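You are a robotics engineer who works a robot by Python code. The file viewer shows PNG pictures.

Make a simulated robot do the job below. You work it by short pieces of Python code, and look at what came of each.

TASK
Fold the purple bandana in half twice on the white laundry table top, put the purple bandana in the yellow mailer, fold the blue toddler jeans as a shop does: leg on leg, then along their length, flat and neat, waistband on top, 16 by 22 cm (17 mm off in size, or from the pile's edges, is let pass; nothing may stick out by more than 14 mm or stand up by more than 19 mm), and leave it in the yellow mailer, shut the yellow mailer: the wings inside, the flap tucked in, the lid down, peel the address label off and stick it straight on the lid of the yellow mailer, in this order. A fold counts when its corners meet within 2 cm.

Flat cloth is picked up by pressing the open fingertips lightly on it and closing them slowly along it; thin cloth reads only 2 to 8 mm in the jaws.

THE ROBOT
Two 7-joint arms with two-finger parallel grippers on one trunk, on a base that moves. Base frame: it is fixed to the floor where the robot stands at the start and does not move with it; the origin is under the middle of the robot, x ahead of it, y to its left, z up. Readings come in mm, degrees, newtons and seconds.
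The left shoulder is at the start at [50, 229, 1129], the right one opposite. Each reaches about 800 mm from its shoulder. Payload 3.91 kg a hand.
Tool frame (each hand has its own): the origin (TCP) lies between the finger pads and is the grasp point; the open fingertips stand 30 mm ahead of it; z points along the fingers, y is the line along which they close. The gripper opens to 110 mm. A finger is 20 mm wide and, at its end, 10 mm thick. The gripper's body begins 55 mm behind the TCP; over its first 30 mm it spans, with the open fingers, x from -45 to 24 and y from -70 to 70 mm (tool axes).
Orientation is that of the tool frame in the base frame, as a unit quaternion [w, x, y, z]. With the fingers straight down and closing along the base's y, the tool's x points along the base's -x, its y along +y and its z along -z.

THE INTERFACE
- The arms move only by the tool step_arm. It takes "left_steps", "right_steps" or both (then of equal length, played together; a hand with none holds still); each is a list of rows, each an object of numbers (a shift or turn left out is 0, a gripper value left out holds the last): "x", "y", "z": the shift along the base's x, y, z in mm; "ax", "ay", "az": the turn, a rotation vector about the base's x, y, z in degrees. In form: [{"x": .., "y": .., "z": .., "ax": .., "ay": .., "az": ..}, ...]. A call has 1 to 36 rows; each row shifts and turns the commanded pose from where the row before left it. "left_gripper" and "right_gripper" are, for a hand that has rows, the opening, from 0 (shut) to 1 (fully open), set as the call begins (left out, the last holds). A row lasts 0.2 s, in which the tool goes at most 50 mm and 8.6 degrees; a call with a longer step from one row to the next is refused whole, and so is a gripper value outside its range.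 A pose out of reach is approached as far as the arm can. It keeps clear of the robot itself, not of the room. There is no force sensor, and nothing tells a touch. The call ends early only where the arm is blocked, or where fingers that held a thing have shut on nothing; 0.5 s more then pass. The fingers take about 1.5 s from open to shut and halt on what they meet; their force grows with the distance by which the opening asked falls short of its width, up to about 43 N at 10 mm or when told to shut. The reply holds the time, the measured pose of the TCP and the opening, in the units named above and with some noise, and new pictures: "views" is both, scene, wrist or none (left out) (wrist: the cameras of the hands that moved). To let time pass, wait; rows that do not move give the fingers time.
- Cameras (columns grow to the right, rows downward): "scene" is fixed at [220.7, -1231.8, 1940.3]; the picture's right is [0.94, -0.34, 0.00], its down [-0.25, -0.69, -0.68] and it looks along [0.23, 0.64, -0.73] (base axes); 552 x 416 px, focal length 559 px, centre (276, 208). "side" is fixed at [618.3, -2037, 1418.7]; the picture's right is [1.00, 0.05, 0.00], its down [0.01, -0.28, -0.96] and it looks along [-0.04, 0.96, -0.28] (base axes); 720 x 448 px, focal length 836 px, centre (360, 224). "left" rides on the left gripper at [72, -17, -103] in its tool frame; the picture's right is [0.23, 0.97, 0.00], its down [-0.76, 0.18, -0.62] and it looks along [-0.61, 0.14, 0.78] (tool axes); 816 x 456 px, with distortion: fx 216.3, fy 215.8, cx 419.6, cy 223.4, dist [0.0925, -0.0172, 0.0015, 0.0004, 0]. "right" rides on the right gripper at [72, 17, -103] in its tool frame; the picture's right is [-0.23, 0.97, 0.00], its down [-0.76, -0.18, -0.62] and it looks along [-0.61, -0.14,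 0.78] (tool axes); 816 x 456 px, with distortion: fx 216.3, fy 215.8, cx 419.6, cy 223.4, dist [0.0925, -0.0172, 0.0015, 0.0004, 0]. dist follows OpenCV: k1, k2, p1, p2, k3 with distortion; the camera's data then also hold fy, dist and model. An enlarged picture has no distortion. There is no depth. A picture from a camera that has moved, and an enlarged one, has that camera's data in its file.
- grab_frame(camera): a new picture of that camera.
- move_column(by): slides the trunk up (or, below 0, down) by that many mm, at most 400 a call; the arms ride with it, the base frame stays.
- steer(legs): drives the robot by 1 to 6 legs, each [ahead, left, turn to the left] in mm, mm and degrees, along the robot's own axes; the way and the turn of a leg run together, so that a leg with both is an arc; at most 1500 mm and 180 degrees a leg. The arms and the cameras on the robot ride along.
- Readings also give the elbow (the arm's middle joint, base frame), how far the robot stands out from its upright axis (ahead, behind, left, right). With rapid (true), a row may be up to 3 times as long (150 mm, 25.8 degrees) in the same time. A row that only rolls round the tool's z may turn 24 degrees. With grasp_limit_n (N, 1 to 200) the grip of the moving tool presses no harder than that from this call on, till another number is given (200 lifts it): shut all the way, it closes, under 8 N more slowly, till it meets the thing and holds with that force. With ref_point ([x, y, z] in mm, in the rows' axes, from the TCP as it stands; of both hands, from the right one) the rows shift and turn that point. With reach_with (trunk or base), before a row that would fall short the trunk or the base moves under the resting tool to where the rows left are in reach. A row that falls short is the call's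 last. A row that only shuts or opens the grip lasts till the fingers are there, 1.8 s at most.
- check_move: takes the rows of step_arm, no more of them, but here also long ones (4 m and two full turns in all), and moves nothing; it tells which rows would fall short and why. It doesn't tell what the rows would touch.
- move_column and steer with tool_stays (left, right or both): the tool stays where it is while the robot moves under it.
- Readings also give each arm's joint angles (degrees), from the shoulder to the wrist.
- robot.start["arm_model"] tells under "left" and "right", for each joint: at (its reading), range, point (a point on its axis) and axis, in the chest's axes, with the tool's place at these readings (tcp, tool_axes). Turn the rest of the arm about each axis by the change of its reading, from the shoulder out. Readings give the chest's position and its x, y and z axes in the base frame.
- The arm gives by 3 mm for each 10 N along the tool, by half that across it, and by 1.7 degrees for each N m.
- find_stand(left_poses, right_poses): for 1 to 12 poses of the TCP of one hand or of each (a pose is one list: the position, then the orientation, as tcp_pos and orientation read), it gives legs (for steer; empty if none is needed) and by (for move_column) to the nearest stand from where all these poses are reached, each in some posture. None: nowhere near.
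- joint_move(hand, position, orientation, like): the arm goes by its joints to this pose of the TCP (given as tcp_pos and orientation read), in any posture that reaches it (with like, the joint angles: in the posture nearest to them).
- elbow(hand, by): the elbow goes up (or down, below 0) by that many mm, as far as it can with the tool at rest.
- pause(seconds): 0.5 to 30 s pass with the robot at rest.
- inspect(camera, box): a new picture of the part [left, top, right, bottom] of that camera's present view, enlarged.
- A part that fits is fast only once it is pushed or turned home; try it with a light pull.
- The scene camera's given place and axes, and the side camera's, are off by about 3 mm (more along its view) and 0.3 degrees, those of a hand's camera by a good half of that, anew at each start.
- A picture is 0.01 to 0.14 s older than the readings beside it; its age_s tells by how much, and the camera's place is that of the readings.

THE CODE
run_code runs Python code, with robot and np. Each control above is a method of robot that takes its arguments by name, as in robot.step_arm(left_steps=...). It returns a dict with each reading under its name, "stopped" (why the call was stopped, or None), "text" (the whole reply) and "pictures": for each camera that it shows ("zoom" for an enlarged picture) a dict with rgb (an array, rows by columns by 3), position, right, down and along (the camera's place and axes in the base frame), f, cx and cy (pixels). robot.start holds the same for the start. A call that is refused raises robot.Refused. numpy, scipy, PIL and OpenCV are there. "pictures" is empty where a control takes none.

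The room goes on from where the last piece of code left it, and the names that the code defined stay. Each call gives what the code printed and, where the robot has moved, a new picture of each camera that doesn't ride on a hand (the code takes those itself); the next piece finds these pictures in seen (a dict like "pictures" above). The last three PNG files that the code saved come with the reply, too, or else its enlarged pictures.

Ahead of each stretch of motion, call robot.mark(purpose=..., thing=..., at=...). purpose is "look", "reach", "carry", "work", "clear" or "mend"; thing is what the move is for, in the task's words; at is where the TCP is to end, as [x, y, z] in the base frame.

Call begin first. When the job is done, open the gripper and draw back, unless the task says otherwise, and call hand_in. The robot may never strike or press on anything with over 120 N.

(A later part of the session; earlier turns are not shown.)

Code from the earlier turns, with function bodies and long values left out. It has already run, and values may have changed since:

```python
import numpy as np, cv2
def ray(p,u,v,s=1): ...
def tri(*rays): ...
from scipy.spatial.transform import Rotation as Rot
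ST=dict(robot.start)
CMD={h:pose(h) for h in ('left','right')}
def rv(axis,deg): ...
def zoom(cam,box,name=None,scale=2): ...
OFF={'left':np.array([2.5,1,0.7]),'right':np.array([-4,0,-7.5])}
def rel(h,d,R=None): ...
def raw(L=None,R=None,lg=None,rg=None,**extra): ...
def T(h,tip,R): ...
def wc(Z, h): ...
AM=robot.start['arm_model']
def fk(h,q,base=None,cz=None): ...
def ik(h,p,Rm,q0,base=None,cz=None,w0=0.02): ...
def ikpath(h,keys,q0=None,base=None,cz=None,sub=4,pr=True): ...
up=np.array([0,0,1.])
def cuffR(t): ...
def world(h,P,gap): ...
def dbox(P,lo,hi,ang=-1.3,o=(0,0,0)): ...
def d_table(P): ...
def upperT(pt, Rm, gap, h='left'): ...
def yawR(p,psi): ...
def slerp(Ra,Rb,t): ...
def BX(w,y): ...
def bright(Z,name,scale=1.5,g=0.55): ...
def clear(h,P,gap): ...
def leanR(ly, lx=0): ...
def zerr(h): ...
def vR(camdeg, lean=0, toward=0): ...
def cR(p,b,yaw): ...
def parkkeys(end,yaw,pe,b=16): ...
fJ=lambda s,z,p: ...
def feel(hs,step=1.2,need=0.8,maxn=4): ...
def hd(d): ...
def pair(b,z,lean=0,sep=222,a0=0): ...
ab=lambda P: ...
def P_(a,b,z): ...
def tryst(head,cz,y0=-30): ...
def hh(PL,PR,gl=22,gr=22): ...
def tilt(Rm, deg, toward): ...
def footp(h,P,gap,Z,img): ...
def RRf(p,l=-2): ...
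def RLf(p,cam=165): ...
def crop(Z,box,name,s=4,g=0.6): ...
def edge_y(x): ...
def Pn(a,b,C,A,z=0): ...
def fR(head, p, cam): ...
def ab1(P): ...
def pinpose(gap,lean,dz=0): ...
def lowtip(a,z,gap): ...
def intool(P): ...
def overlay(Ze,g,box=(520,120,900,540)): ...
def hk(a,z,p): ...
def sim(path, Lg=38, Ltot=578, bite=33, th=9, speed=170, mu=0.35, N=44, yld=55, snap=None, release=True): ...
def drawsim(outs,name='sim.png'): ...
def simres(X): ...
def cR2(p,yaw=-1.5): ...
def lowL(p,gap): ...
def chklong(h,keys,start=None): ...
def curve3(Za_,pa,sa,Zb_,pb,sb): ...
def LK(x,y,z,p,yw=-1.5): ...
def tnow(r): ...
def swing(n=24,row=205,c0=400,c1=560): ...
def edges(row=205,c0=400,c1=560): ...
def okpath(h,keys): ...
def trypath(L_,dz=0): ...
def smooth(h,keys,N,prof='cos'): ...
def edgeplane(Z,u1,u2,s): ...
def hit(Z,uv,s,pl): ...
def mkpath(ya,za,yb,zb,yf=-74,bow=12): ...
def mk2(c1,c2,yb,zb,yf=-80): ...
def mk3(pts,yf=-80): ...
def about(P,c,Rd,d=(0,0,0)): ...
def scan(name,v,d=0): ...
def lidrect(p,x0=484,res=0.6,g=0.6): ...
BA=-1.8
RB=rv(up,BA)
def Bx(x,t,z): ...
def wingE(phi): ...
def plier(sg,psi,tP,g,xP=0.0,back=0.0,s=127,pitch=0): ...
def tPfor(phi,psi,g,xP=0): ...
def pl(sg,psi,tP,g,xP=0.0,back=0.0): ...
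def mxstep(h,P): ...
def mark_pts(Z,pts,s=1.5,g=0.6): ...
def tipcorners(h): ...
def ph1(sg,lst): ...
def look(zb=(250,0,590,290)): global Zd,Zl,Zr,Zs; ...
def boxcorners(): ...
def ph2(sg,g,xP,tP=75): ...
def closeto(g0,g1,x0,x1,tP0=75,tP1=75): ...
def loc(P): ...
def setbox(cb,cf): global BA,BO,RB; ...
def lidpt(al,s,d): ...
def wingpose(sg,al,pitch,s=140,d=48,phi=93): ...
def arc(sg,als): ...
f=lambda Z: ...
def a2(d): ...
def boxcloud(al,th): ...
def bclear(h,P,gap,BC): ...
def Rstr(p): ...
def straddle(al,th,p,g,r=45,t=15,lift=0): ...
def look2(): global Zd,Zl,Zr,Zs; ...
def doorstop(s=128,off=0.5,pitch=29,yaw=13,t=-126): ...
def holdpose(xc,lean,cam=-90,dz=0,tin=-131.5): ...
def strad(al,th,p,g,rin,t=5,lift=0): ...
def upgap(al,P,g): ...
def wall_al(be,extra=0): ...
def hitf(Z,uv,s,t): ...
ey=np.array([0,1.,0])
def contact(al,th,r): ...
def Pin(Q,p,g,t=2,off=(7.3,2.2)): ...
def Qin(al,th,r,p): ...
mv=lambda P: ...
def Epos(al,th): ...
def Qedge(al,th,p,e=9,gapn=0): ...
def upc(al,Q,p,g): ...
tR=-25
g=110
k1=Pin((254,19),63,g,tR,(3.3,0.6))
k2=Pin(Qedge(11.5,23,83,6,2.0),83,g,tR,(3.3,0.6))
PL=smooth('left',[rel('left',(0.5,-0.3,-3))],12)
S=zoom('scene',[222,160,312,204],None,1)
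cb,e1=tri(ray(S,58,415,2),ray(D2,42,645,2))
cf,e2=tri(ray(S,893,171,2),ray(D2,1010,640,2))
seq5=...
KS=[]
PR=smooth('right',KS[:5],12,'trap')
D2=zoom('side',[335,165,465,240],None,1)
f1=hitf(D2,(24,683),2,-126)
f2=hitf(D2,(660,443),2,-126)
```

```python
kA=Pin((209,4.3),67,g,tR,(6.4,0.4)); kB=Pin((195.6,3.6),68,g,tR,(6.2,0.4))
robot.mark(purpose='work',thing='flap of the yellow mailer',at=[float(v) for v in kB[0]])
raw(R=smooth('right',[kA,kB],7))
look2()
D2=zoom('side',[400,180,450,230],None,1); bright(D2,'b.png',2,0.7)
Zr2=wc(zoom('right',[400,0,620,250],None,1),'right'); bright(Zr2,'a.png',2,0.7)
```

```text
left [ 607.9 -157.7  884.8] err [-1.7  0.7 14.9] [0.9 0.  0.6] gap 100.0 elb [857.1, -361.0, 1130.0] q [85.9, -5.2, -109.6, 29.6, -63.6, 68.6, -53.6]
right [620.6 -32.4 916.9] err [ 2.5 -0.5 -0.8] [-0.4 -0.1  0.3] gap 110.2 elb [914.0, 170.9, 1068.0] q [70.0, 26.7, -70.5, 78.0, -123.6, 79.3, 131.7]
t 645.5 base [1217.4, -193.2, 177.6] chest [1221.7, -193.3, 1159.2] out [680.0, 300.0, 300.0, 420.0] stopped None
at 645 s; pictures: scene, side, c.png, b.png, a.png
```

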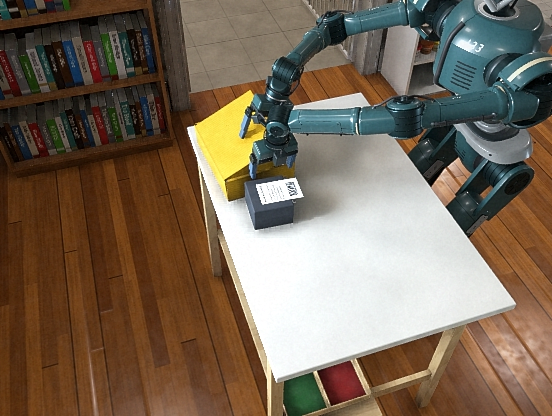

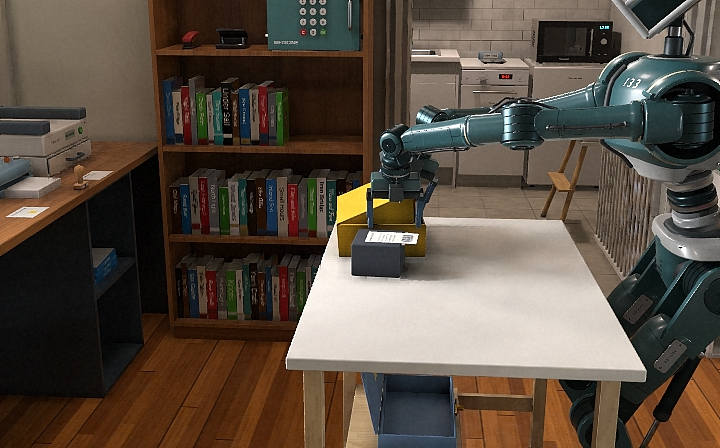

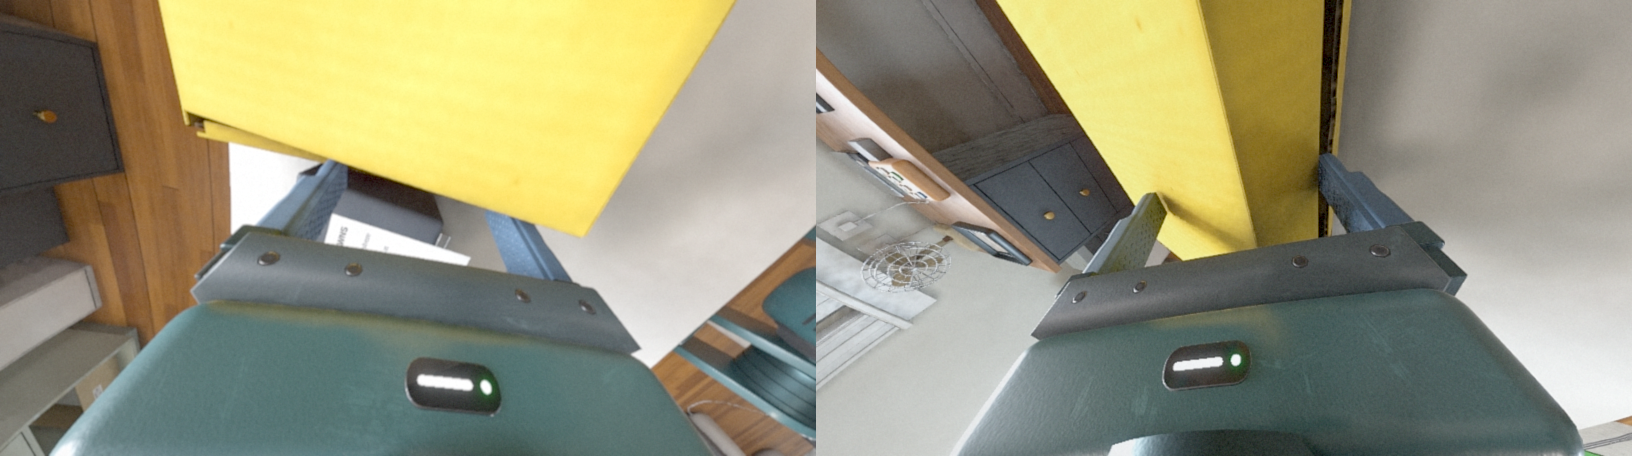

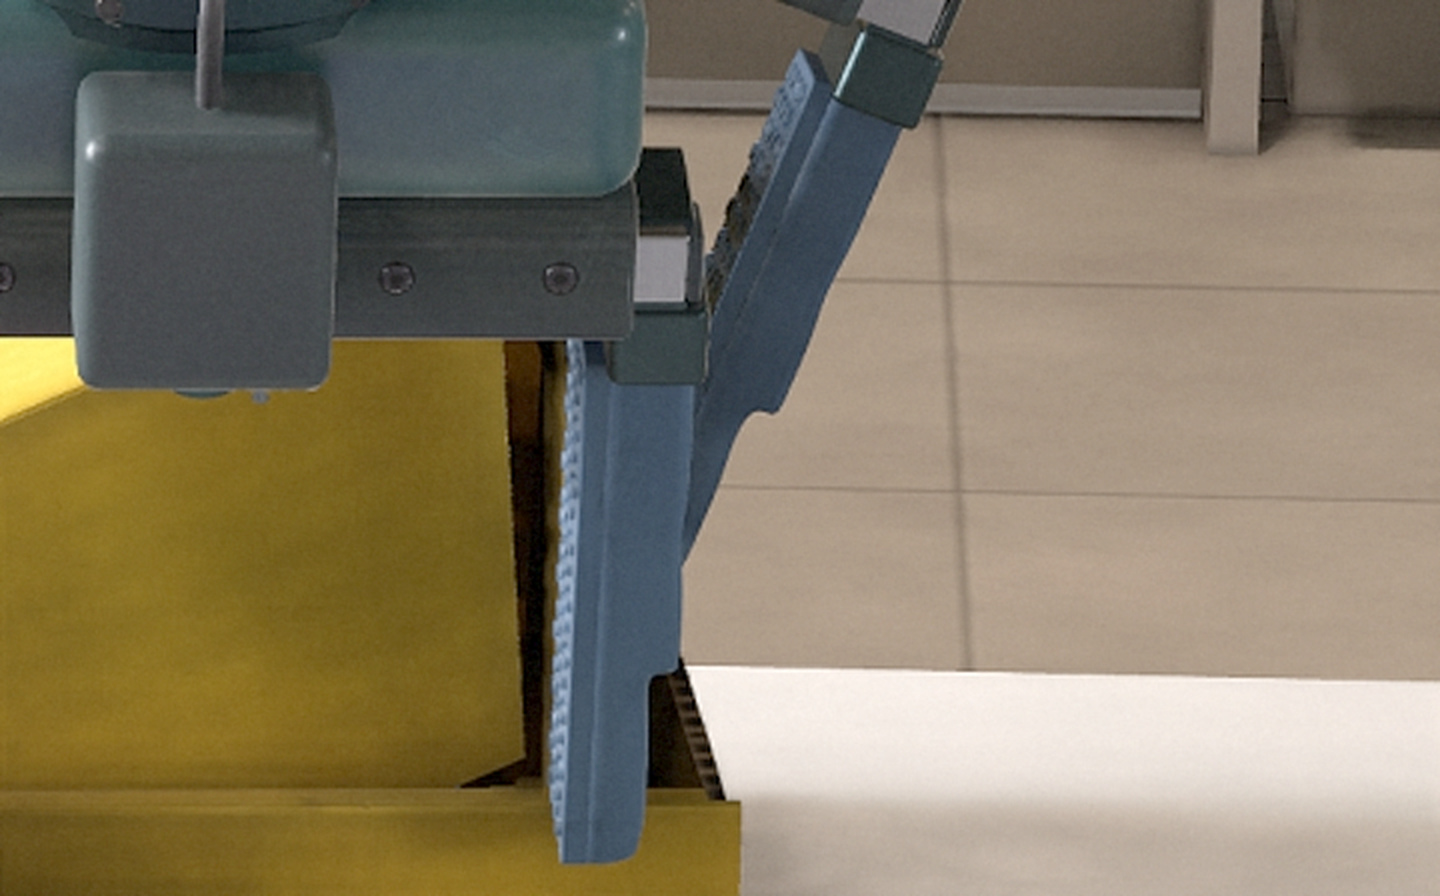

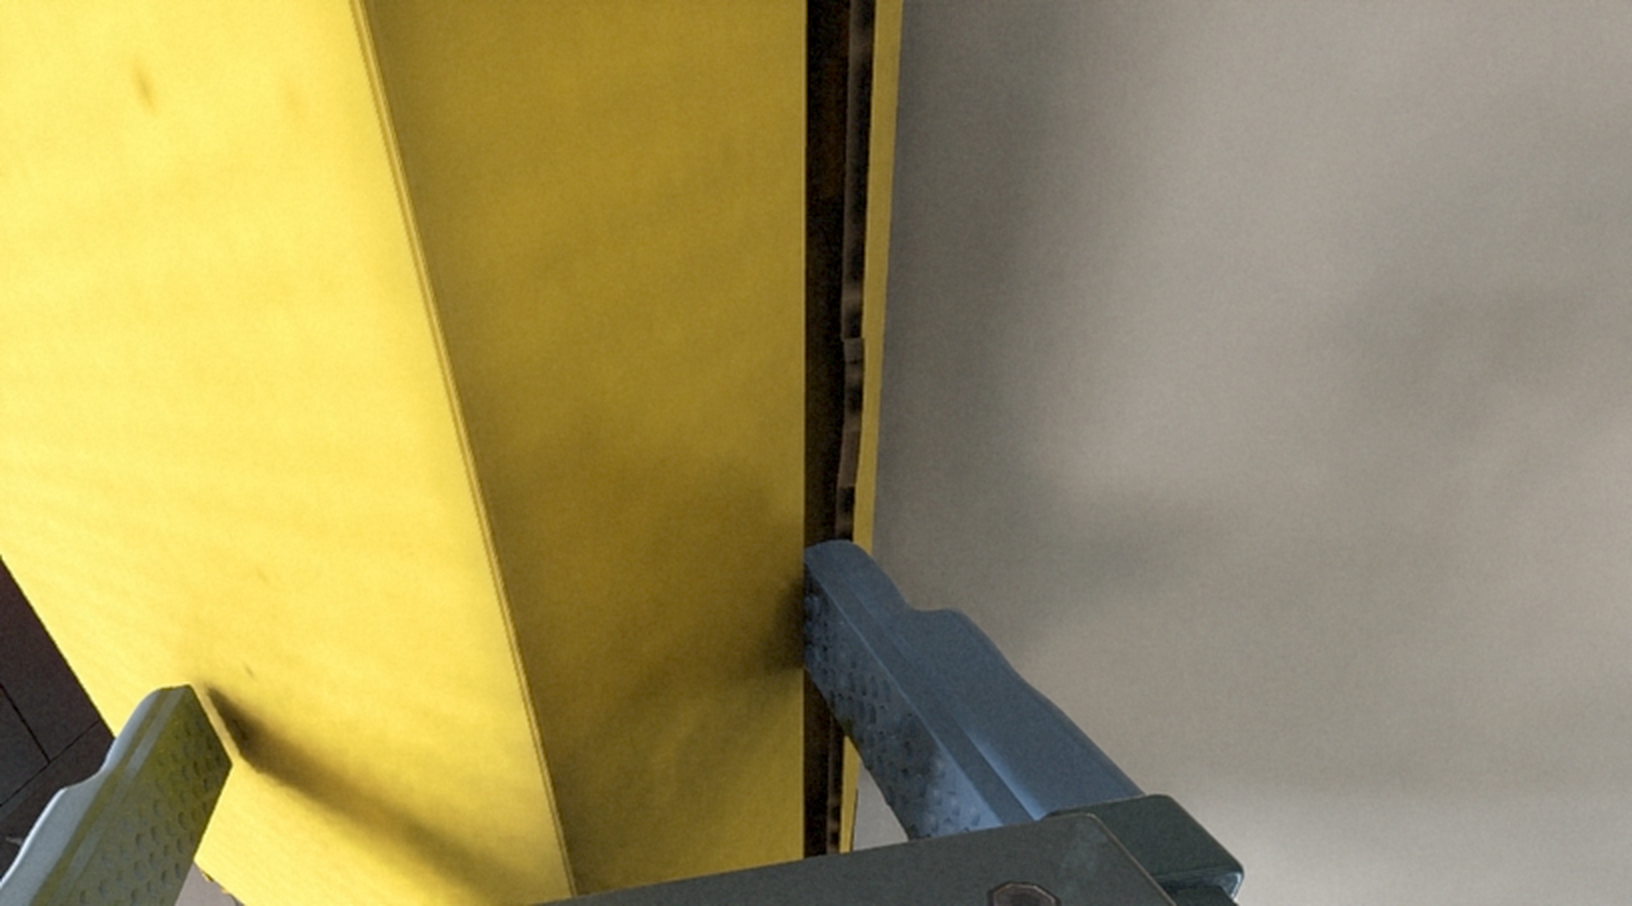

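```python
for p,Qz in ((68,3.6),(72,3.4),(76,3.2),(80,3.0),(84,3.0)):
    Q=np.array([196.0,Qz]); P=Pin(Q,p,g,tR,(6.0,0.6)); U=Q-g*a2(p-90)
    print(p,U.round(1),round(np.degrees(np.arctan2(U[1]-0.4,U[0]+2)),1),hh(CMD['left'],P,100,g))
print(okpath('right',[Pin((196,3),80,g,tR,(6,0.6))])[:100])
```

```text
68 [94.  44.8] 24.8 (24, 'cam', 'back')
72 [91.4 37.4] 21.6 (17, 'cam', 'back')
76 [89.3 29.8] 17.9 (10, 'cam', 'back')
80 [87.7 22.1] 13.6 (5, 'cam', 'back')
84 [86.6 14.5] 9.0 (4, 'cam', 'back')
every row is in reach
at 645 s; pictures: scene, side
```

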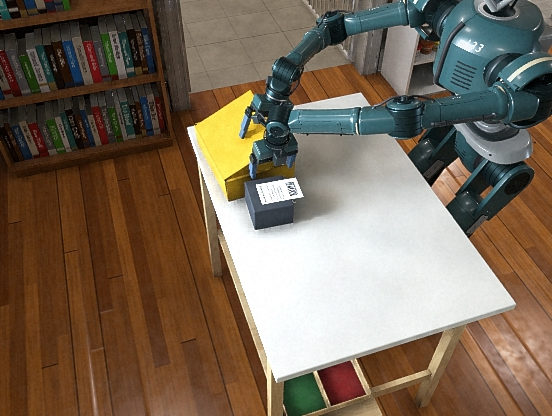

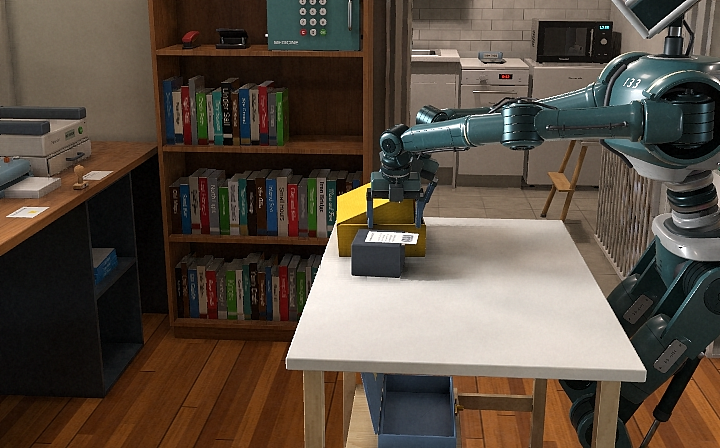

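```python
def tiltx(P,deg,Qw): return about(P,Qw,rv(RB[:,0],-deg))
ks=[]
for p,Qz,tt,tl in ((72,3.6,-24,1.2),(76,3.5,-22.5,2.8),(80.5,3.5,-21,4.5)):
    P=Pin((196.5,Qz),p,g,tt,(5.8,0.2)); P=tiltx(P,tl,Bx(196,tt,3)-OFF['right']); ks.append(P); print(hh(CMD['left'],P,100,g))
robot.mark(purpose='work',thing='flap of the yellow mailer',at=[float(v) for v in ks[-1][0]])
raw(R=smooth('right',ks,9))
look2()
D2=zoom('side',[335,165,465,240],None,1); bright(D2,'b.png',2,0.7)
Zr2=wc(zoom('right',[400,0,620,250],None,1),'right'); bright(Zr2,'a.png',1.5,0.7)
```

```text
(19, 'cam', 'back')
(16, 'cam', 'back')
(17, 'cam', 'back')
left [ 608.2 -157.9  884.8] err [-1.4  0.5 14.9] [0.9 0.  0.6] gap 100.0 elb [857.1, -359.9, 1129.9] q [85.8, -5.3, -109.6, 29.4, -63.6, 68.6, -53.7]
right [612.5 -28.5 910.8] err [ 3.  -3.2  2.9] [-0.3  1.   0.6] gap 110.2 elb [900.0, 145.2, 1075.2] q [71.9, 21.4, -67.9, 62.7, -113.1, 84.0, 121.0]
t 647.3 base [1217.4, -193.2, 177.6] chest [1222.6, -193.6, 1159.3] out [680.0, 300.0, 300.0, 400.0] stopped None
at 647 s; pictures: scene, side, c.png, b.png, a.png
```

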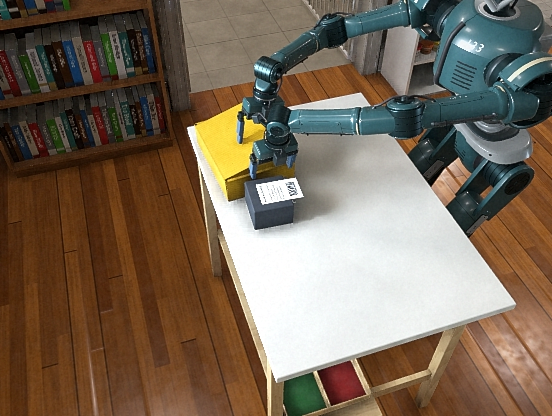

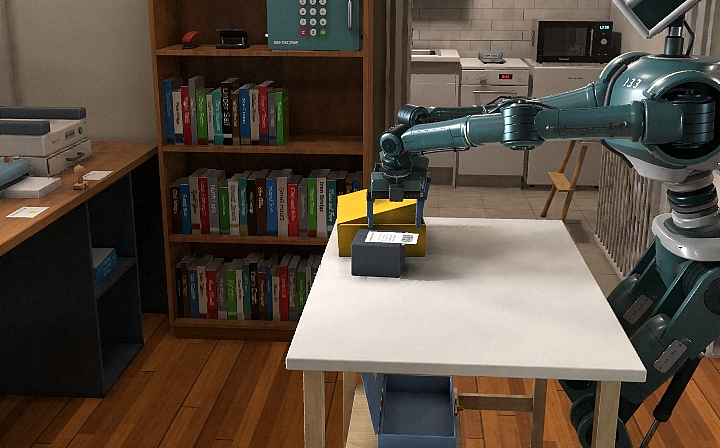

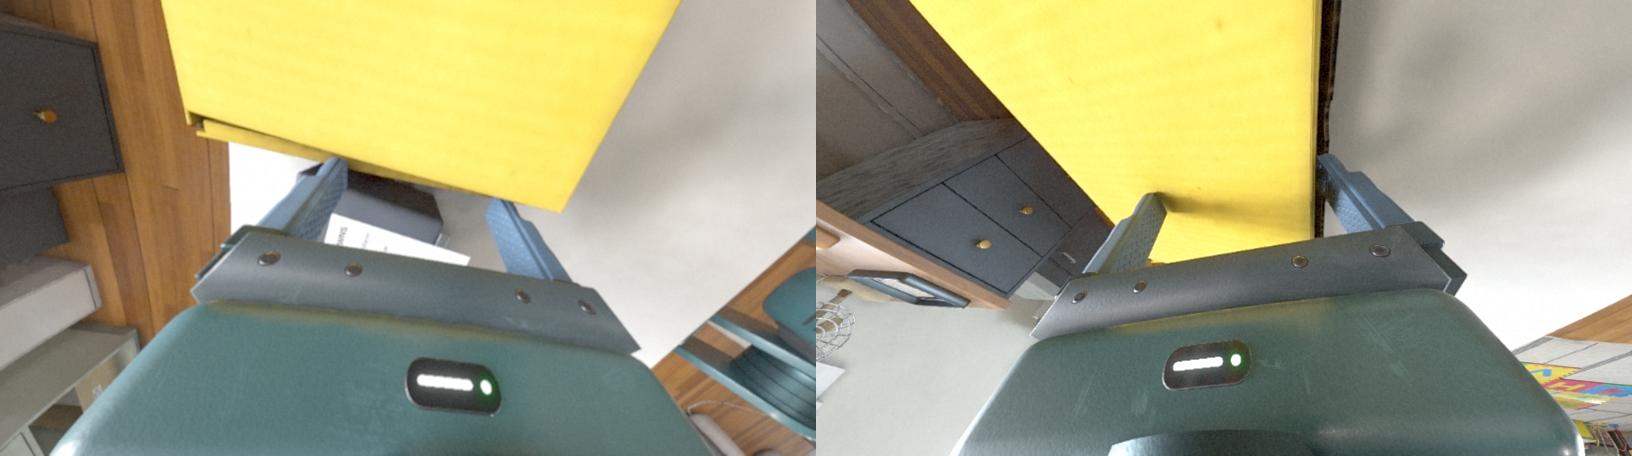

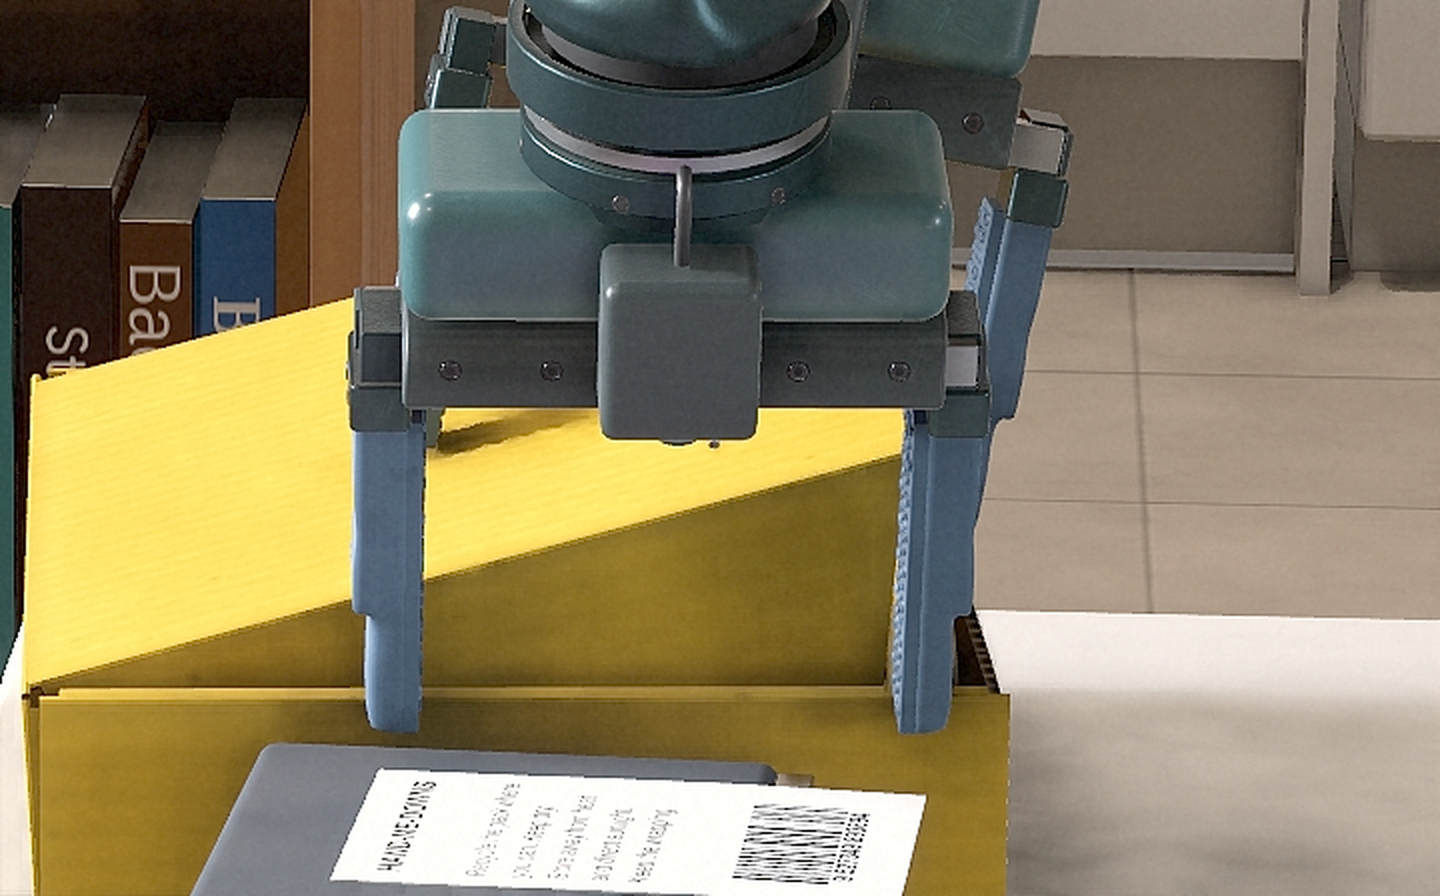

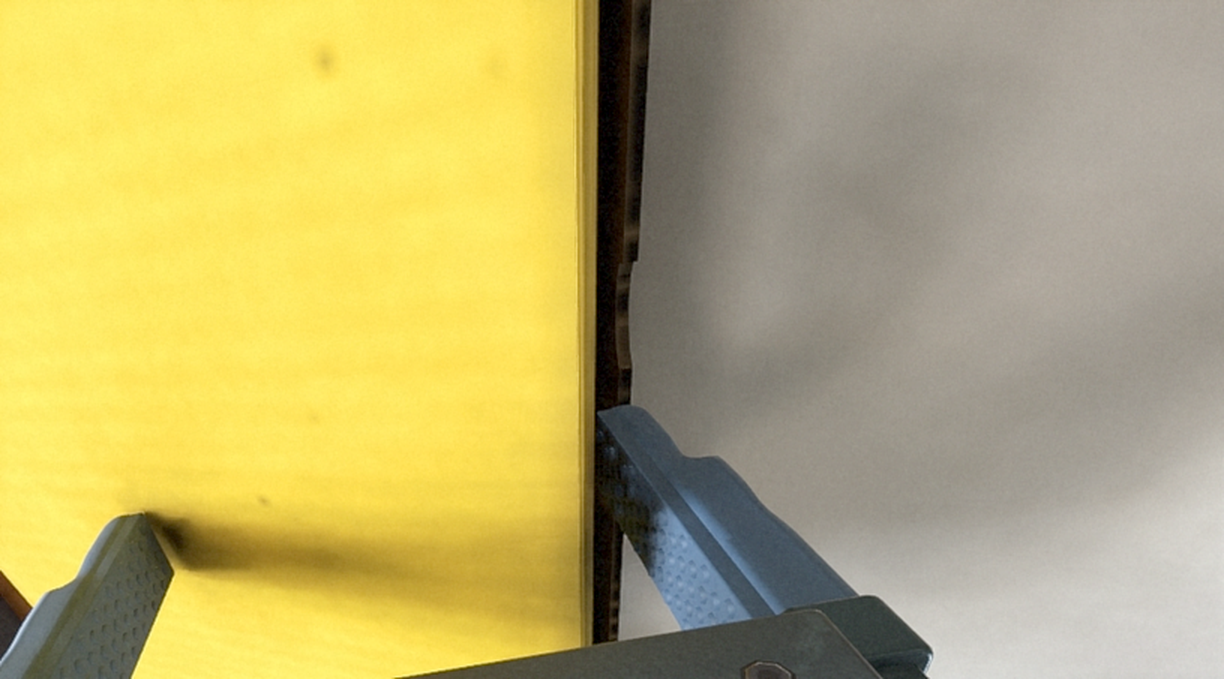

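```python
def Pup(U,p,t,off=(3.5,0.6)): return Pin(np.array(U)+g*a2(p-90),p,g,t,off)
k1=rel('right',(9,-1,4.5)); k2=Pup((140,41),79,-12); k3=Pup((172,36),78,-5); k4=Pup((176,12),78,-4); k5=Pup((176,-2.5),78,-4)
PR=smooth('right',[k1,k2,k3,k4,k5],17,'cos'); print(mxstep('right',PR),min(hh(CMD['left'],P,100,g) for P in PR))
robot.mark(purpose='work',thing='lid of the yellow mailer',at=[float(v) for v in k5[0]])
raw(R=PR)
look2()
D2=zoom('side',[335,175,465,245],None,1); bright(D2,'b.png',2,0.7)
```

```text
(np.float64(17.6), np.float64(1.5)) (17, 'cam', 'back')
left [ 608.1 -157.7  884.7] err [-1.5  0.7 14.8] [ 0.8 -0.1  0.6] gap 100.0 elb [856.9, -360.9, 1130.0] q [85.9, -5.1, -109.6, 29.7, -63.6, 68.6, -53.5]
right [700.6  -6.6 881.7] err [ 1.  -0.7  0.8] [0.  0.4 0.2] gap 110.2 elb [947.0, 213.0, 1051.0] q [64.2, 35.7, -70.6, 92.2, -119.4, 85.8, 136.1]
t 650.8 base [1217.3, -193.2, 177.6] chest [1222.1, -193.3, 1159.3] out [680.0, 300.0, 300.0, 460.0] stopped None
at 651 s; pictures: scene, side, c.png, a.png, b.png
```

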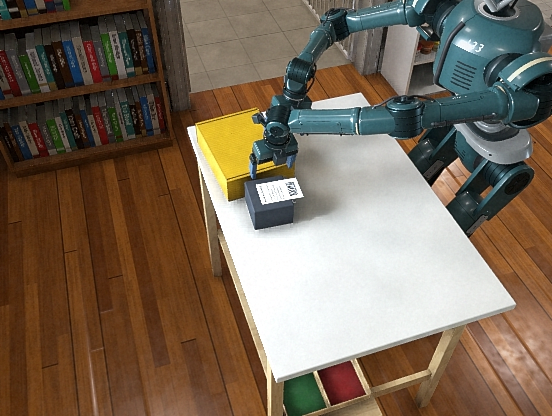

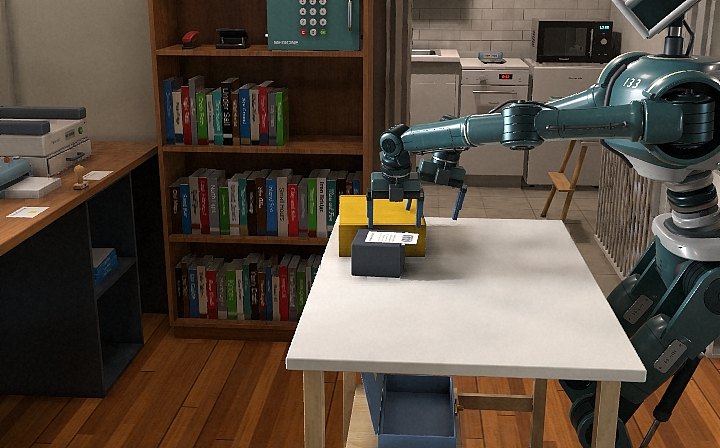

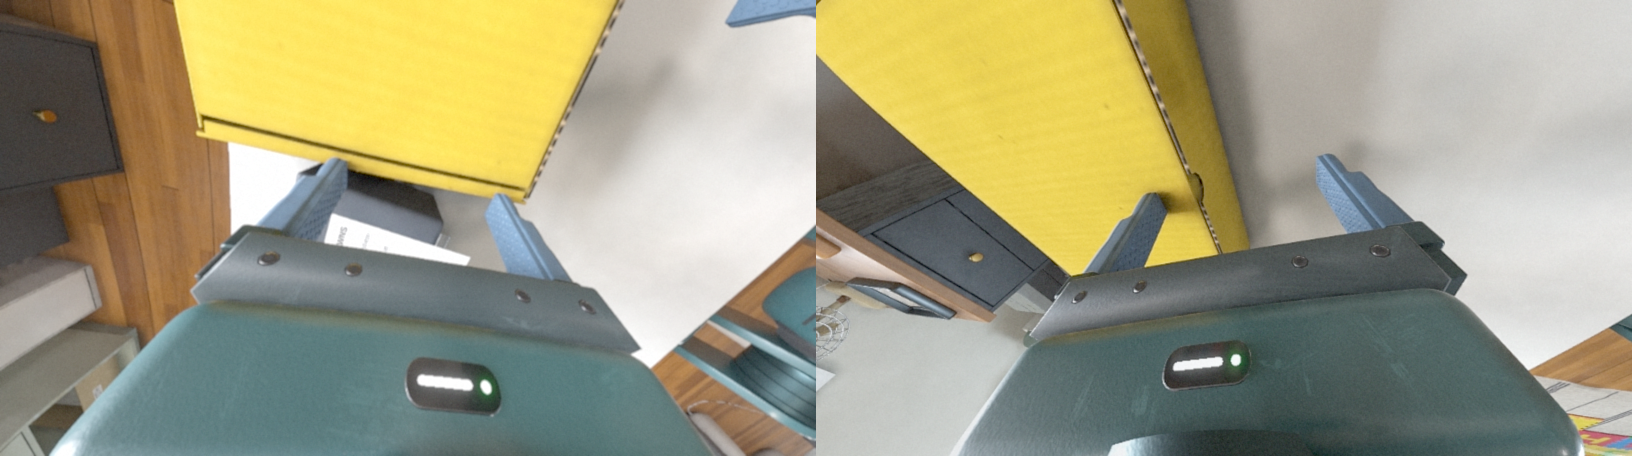

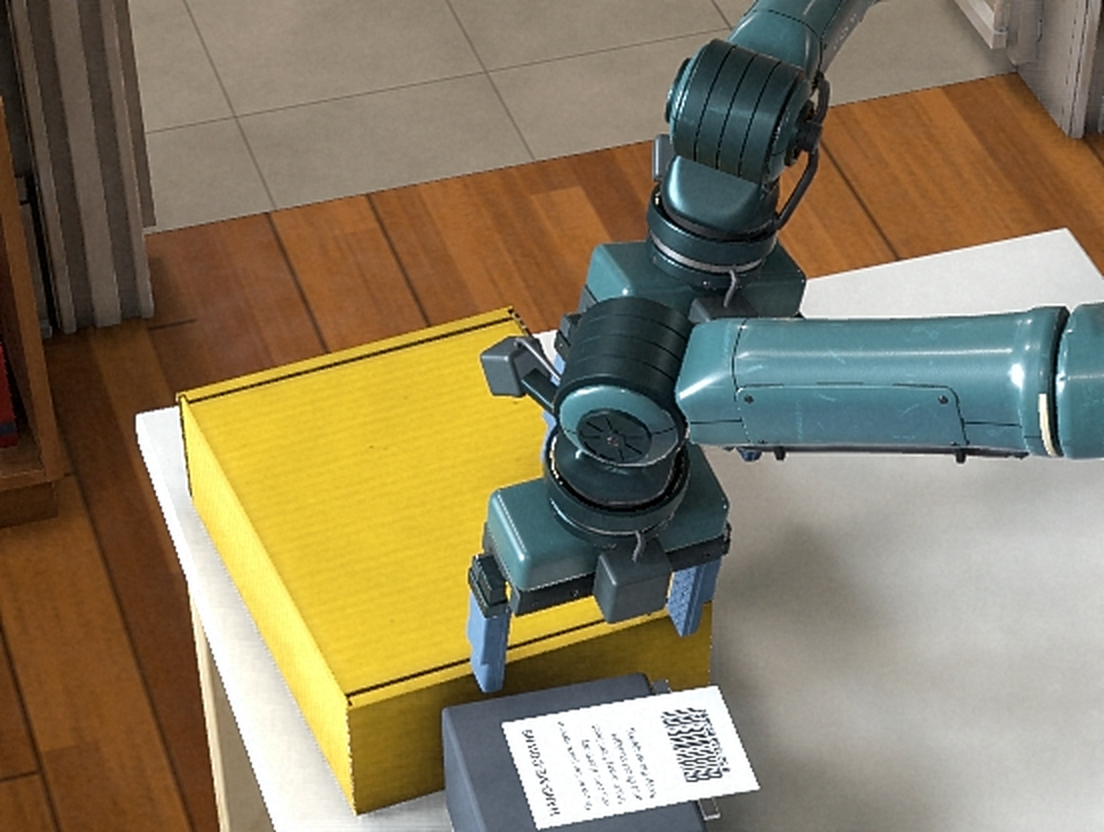

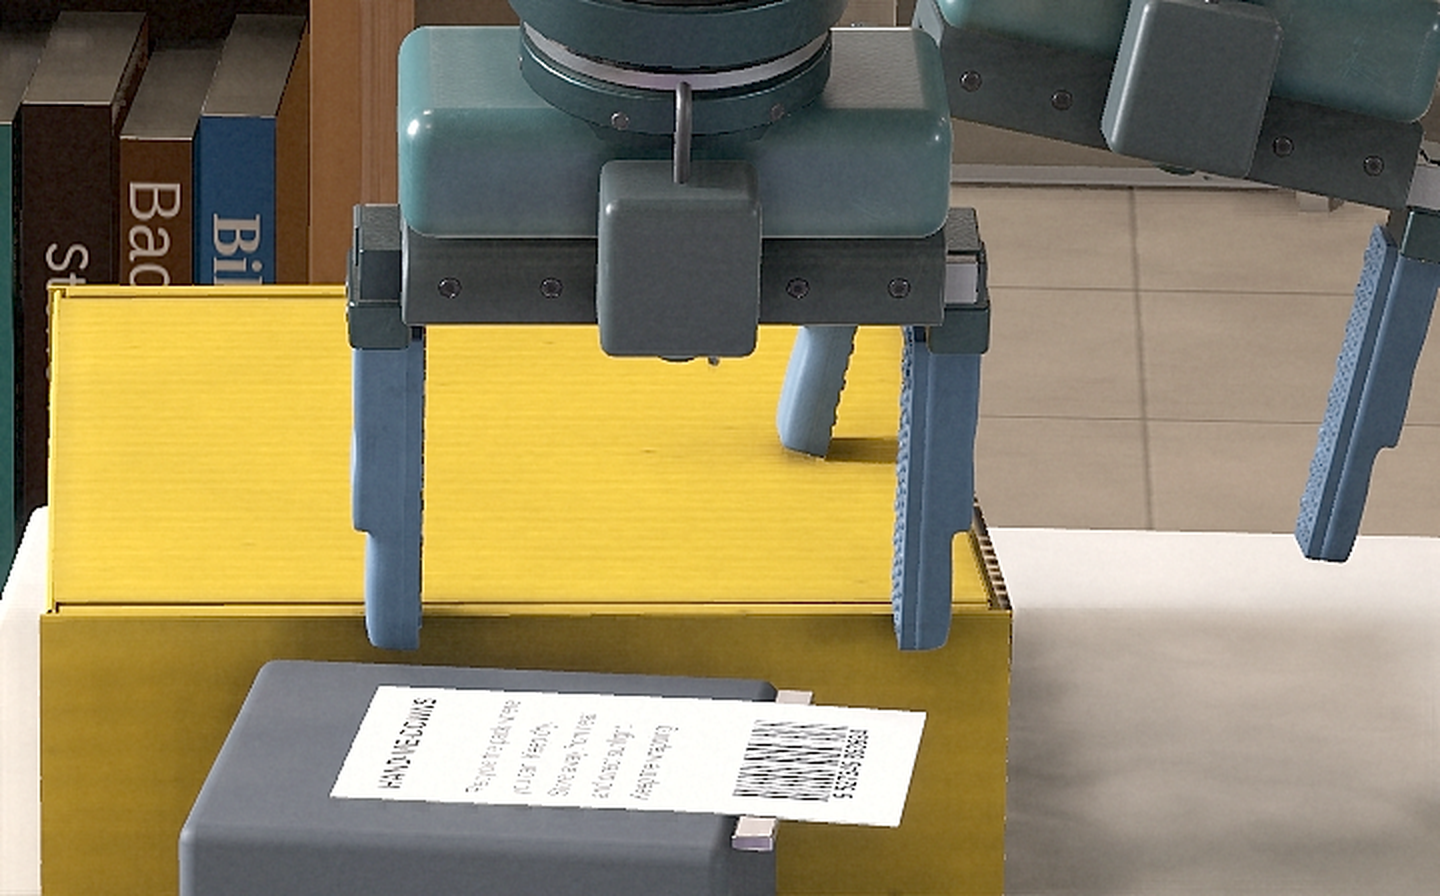

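```python
Dl=zoom('side',[360,222,430,262],None,1); bright(Dl,'b.png',2,0.8)
Sl=zoom('scene',[245,168,315,220],None,1); bright(Sl,'a.png',2,0.9)
print(ST['trunk travel left (down, up)'])
```

```text
[-380.0, 123.0]
at 651 s; pictures: b.png, a.png
```

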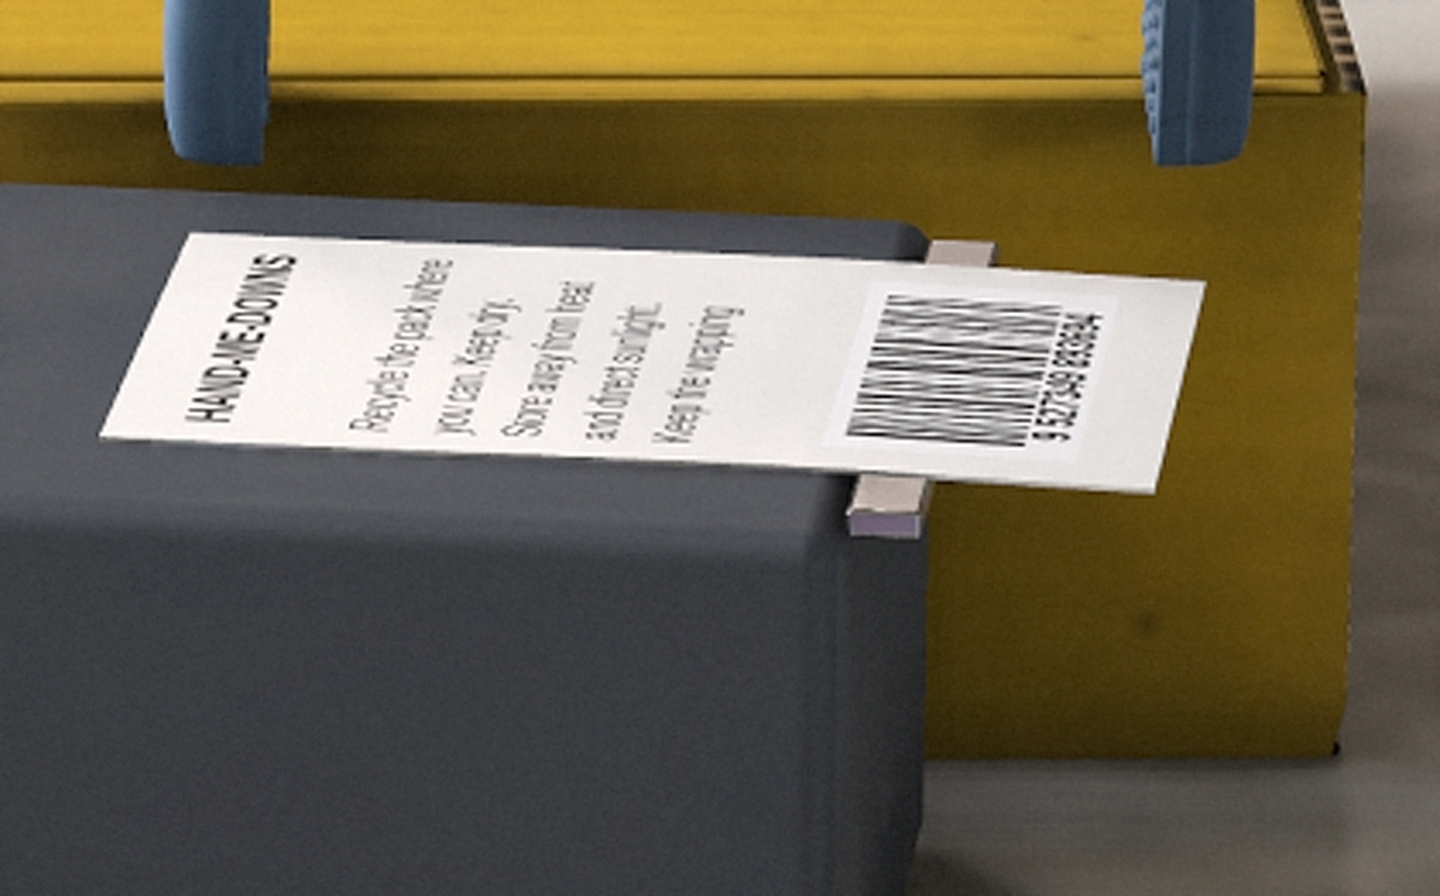

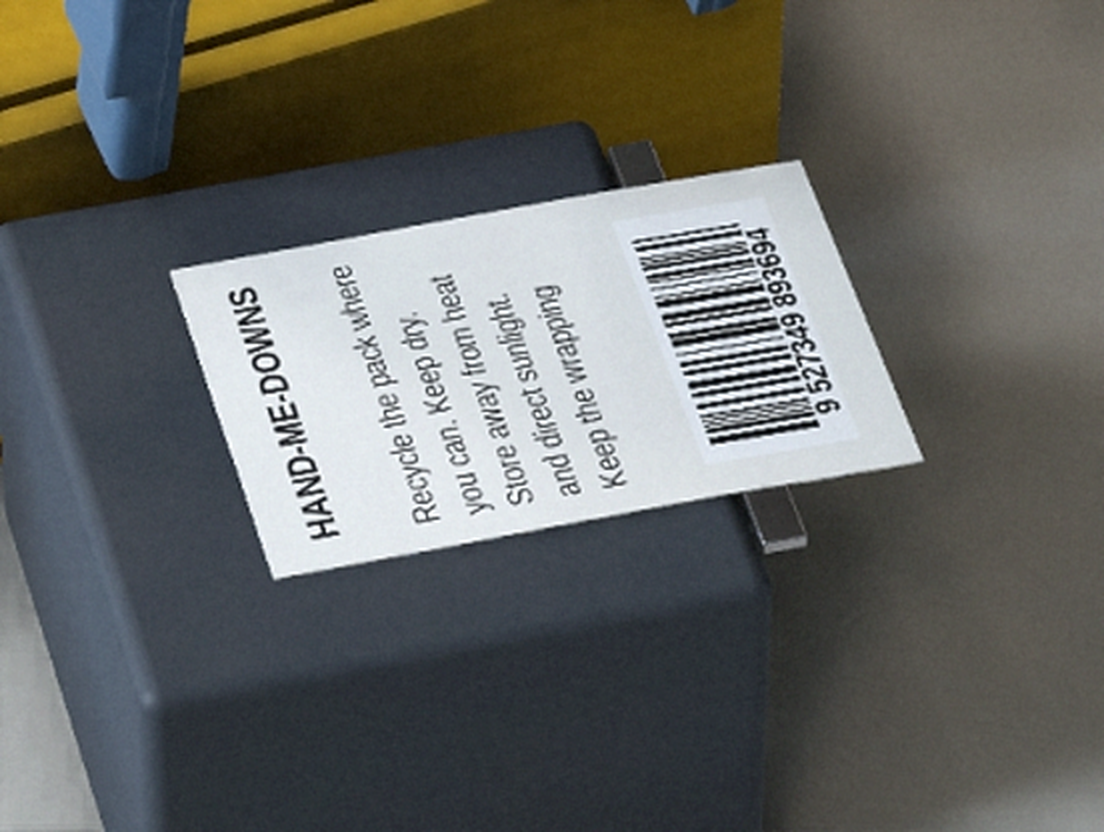

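```python
LC=[]
for s_,d_ in (((170,270),(190,233)),((801,160),(1205,282)),((924,461),(1155,494)),((275,579),(99,436))):
    X,e=tri(ray(Sl,*s_,2),ray(Dl,*d_,2)); LC.append(X); print(X,e)
LC=np.array(LC)
print('bar',tri(ray(Sl,806,535,2),ray(Dl,922,514,2)),tri(ray(Sl,764,544,2),ray(Dl,847,513,2)),tri(ray(Sl,651,141,2),ray(Dl,996,243,2)))
u=(LC[1]+LC[2]-LC[0]-LC[3])/2; print('len',np.linalg.norm(u),'ang',np.degrees(np.arctan2(u[1],u[0])),'w',np.linalg.norm(LC[1]-LC[2]), np.degrees(np.arctan2(*(LC[1]-LC[2]+LC[0]-LC[3])[[0,1]])))
q0=np.array(ST['left_joint angles'])
for cz in (1160,1060,980):
  for head,p in ((175.3,25),(175.3,12),(175.3,3),(160,12)):
    Rm=fR(head,p,-1); A=T('left',np.array([637,-235,853.]),Rm)
    q,w=ikpath('left',[T('left',np.array([680,-235,880.]),fR(head,45,-1)),A],q0=q0,cz=cz,pr=False)
    out=f'cz {cz} h{head} p{p} pinch {q.round()} {w:.1f}'
    Rm2=fR(head+8.2,max(p,20),-1); B=T('left',Bx(140,0,12),Rm2)
    q2,w2=ikpath('left',[T('left',np.array([630,-235,900.]),fR(head,max(p,20),-1)),B],q0=q,cz=cz,pr=False)
    print(out,'place',q2.round(),round(w2,1),'elb',fk('left',q,None,cz)[2][3].round())
```

```text
[ 546.2 -188.5  853.4] [0.1, 0.1]
[ 660.  -199.2  852.8] [0.2, 0.2]
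[ 653.4 -274.5  852.1] [0.2, 0.2]
[ 539.4 -264.8  853.7] [0.1, 0.1]
bar (array([ 628.2, -284.1,  852.5]), [0.1, 0.1]) (array([ 620.4, -283.9,  852.5]), [0.2, 0.2]) (array([ 636.8, -185.8,  852.9]), [0.1, 0.1])
len 114.36109478314732 ang -5.117314849972632 w 75.59193078629492 5.051274967690194
cz 1160 h175.3 p25 pinch [  99.    4. -144.  100. -161.   69.   50.] 12.0 place [  74.  -20. -110.   52. -161.   70.   15.] 21.0 elb [ 849. -418. 1194.]
cz 1160 h175.3 p12 pinch [  94.   -1. -144.   96. -161.   82.   52.] 42.4 place [  76.  -20. -116.   54. -161.   70.   21.] 29.7 elb [ 849. -391. 1168.]
cz 1160 h175.3 p3 pinch [  91.   -4. -144.   92. -161.   89.   54.] 63.2 place [  76.  -20. -116.   54. -161.   70.   21.] 29.7 elb [ 851. -375. 1148.]
cz 1160 h160 p12 pinch [ 100.    3. -144.  100. -161.   69.   45.] 86.1 place [  83.  -19. -129.   59. -161.   60.   29.] 52.9 elb [ 849. -412. 1196.]
cz 1060 h175.3 p25 pinch [ 103.   20. -127.  111. -161.   72.   30.] 0.1 place [  80.  -20.  -98.   56. -161.   80.    5.] 0.7 elb [ 862. -498. 1113.]
cz 1060 h175.3 p12 pinch [ 110.    3. -144.  109. -161.   80.   54.] 17.2 place [  83.  -20. -105.   58. -161.   79.   11.] 4.4 elb [ 862. -410. 1153.]
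cz 1060 h175.3 p3 pinch [ 107.   -1. -144.  106. -161.   89.   56.] 36.9 place [  83.  -20. -105.   58. -161.   79.   11.] 4.4 elb [ 857. -391. 1133.]
cz 1060 h160 p12 pinch [ 116.    7. -144.  112. -161.   67.   47.] 62.2 place [  95.  -14. -119.   71. -154.   65.   21.] 23.2 elb [ 871. -433. 1179.]
cz 980 h175.3 p25 pinch [ 106.   26. -114.  115. -152.   74.   16.] 0.0 place [  97.  -20. -103.   59. -142.   80.    6.] 0.1 elb [ 876. -530. 1050.]
cz 980 h175.3 p12 pinch [ 121.    9. -141.  116. -161.   76.   49.] 0.1 place [  95.  -20. -104.   61. -149.   81.    9.] 0.1 elb [ 885. -445. 1126.]
cz 980 h175.3 p3 pinch [ 120.    2. -144.  114. -161.   85.   56.] 15.9 place [  95.  -20. -104.   61. -149.   81.    9.] 0.1 elb [ 881. -408. 1120.]
cz 980 h160 p12 pinch [  13.  -20.   -1.  118. -161.   58. -122.] 35.6 place [ 101.  -10. -110.   75. -148.   67.   12.] 18.6 elb [1075. -310.  701.]
at 651 s; pictures: none, as the robot has not moved
```

```python
rng=np.random.default_rng(0)
def postures(h,P,cz,n=40,base=None):
    rg=np.array(AM[h]['range']); out=[]
    for i in range(n):
        q0=rng.uniform(rg[:,0]+5,rg[:,1]-5); q,ep,er=ik(h,P[0],P[1],q0,base,cz,0.004)
        if ep<0.6 and er<0.3 and not any(np.abs(q-o).max()<20 for o in out): out.append(q)
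    return out
for cz in (1160,1050):
  for cam in (-1,1):
    for nm,P in (('pinch12',T('left',np.array([637,-237,853.]),fR(175,12,cam))),('place20',T('left',Bx(140,0,12),fR(183.4,20,cam)))):
        for q in postures('left',P,cz,24): print(cz,cam,nm,q.round(),fk('left',q,None,cz)[2][3].round())
```

```text
1160 -1 pinch12 [ 19.  16. -50.  97. 137.  51. -19.] [1043. -488.  879.]
1160 -1 pinch12 [  5.  -2. -26.  97. -45. -34. 135.] [1116. -397.  853.]
1160 -1 pinch12 [  72.   22. -118.   97.  -17.  -79. -151.] [ 877. -507. 1059.]
1160 1 pinch12 [ 49.  27. -89.  97. -31. -70.   9.] [ 937. -533.  973.]
1160 1 pinch12 [ 32.  24. -67.  97. -38. -61.  -6.] [ 992. -521.  917.]
1160 1 pinch12 [  4.  -3. -26.  97. 135.  33. 134.] [1117. -394.  853.]
1160 1 pinch12 [ 16.  14. -45.  97. -44. -48. -23.] [1057. -475.  871.]
1050 -1 pinch12 [ 16.   4. -33. 111. -31. -56. 127.] [1058. -424.  756.]
1050 -1 pinch12 [  94.   22. -124.  111.   -0.  -82. -149.] [ 860. -509. 1057.]
1050 -1 pinch12 [ 18.   7. -36. 111. 150.  58. -49.] [1046. -441.  761.]
1050 1 pinch12 [ 56.  30. -81. 111. -18. -77.  -5.] [ 920. -548.  895.]
1050 1 pinch12 [ 24.  14. -44. 111. -29. -63. -39.] [1019. -475.  778.]
1050 1 pinch12 [ 14.   1. -31. 111. 149.  54. 124.] [1067. -410.  753.]
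1050 1 place20 [ 73. -20. -89.  57.   3. -82.   1.] [ 890. -286.  968.]
at 651 s; pictures: none, as the robot has not moved
```

```python
LA=-5.1; Lf=(LC[1]+LC[2])/2
def Rlab(psi,pitch,yaw,cam):
    return rv(up,psi)@rv(ey,-pitch)@rv(up,-yaw)@fR(180,0,cam)
print(Rlab(0,20,0,1)[:,2].round(2),Rlab(0,0,25,1)[:,2].round(2))
def follow(h,q,keys,cz=None,sub=3):
    P0,R0,_=fk(h,q,None,cz); worst=0; qs=[]
    for p,Rm in keys:
        d=Rot.from_matrix(Rm@R0.T).as_rotvec()
        for k in range(1,sub+1):
            q,ep,er=ik(h,P0+(p-P0)*k/sub,Rot.from_rotvec(d*k/sub).as_matrix()@R0,q,None,cz); worst=max(worst,ep+3*er)
        P0,R0=p,Rm; qs.append(q)
    return qs,worst
import itertools
G0=Lf-18*hd(LA)
for h,yaws in (('left',(0,20,35)),('right',(0,-20,-35))):
  for cam,yaw in itertools.product((-1,1),yaws):
    P0=T(h,G0,Rlab(LA,12,yaw,cam)); keys=[T(h,G0+np.array([-30,0,70.]),Rlab(LA,30,yaw,cam)),T(h,Bx(150,0,70),Rlab(BA,20,yaw,cam)),T(h,Bx(141,0,10),Rlab(BA,20,yaw,cam))]
    best=[]
    for q in postures(h,P0,1160,12):
        qs,w=follow(h,q,keys,1160); best.append((round(w,1),q.round(),qs[-1].round()))
    best.sort(key=lambda b:b[0])
    for b in best[:2]: print(h,cam,yaw,*b)
```

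```text
[-0.94  0.   -0.34] [-0.91  0.42  0.  ]
left -1 0 27.0 [  4.  -4. -25.  97. -45. -33. 133.] [ 45. -20. -66.  53. -33. -66. 169.]
left -1 20 0.0 [  69.   34. -115.   99.  -36.  -53. -145.] [  75.  -11. -115.   63.    2.  -58. -153.]
left -1 20 0.0 [  9.  15. -30.  99.  -4. -22. 117.] [ 35. -15. -53.  63. -36. -45. 158.]
left -1 35 0.0 [  8.  10. -15.  94.  62. -30.  47.] [ 32. -10. -46.  68. -17. -28. 137.]
left -1 35 0.0 [  61.   41. -102.   94.  -62.  -28. -130.] [  76.   -3. -116.   68.  -12.  -43. -143.]
left 1 0 14.8 [ 19.  16. -50.  97. -44. -51. -20.] [ 59. -20. -90.  48. -11. -71.   6.]
left 1 0 70.9 [  60.   26. -103.   97.  155.   75. -162.] [  56.  -20.  -89.   47.  161.   70. -169.]
left 1 20 0.0 [  6.   8. -22.  99.  10. -23. -86.] [ 50.  -8. -77.  63. -22. -54.  -3.]
left 1 20 0.0 [ 47.  38. -85.  99. -38. -41.  14.] [ 57.  -7. -87.  63. -16. -56.   5.]
left 1 35 0.0 [ 31.  38. -60.  94. -34.  -9.  -2.] [ 55.   1. -84.  68. -18. -37.   4.]
left 1 35 0.0 [ 47.  42. -82.  94. -59. -19.  36.] [ 59.   1. -89.  68. -18. -38.  10.]
right -1 0 0.0 [ 41.  -1. -77.  77. -39. -75.  -2.] [ 39.  39. -62. 101. -13. -49. -16.]
right -1 0 29.8 [ 20. -11. -48.  77. 118.  56. 161.] [ 39.  39. -64. 100. 161.  49. 169.]
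right -1 -20 0.0 [ 41.  13. -77.  87. -35. -52.  -1.] [ 42.  47. -63.  96.   4. -19. -25.]
right -1 -20 62.8 [  62.   12. -104.   87.  155.   63. -160.] [  83.   46. -122.   96.  143.   30. -133.]
right -1 -35 0.0 [ 40.  19. -73.  88. -34. -31.  -1.] [ 57.  51. -83.  86.  16.   6. -26.]
right -1 -35 0.0 [ 17.   3. -38.  88.  -2. -20. -68.] [  27.   38.  -34.   86.   91.  -26. -126.]
right 1 0 0.0 [  71.   -5. -118.   77.   -3.  -86. -152.] [  85.   37. -124.  101.  -10.  -57. -151.]
right 1 0 0.0 [ 21. -10. -50.  77. -60. -58. 162.] [ 14.  13. -20. 101.  -7. -43. 115.]
right 1 -20 0.0 [ 12.  -7. -36.  87. -39. -29. 134.] [ 20.  30. -27.  96.  37. -29.  96.]
right 1 -20 0.0 [  73.    8. -118.   87.  -18.  -68. -148.] [  79.   48. -116.   96.  -35.  -28. -138.]
right 1 -35 0.0 [ 15.   1. -35.  88.   3. -20. 104.] [ 23.  31. -23.  86.  83. -34.  53.]
right 1 -35 0.2 [  70.   18. -114.   88.  -34.  -48. -142.] [  73.   50. -107.   86. -108.  -14.  -71.]
at 651 s; pictures: none, as the robot has not moved
```

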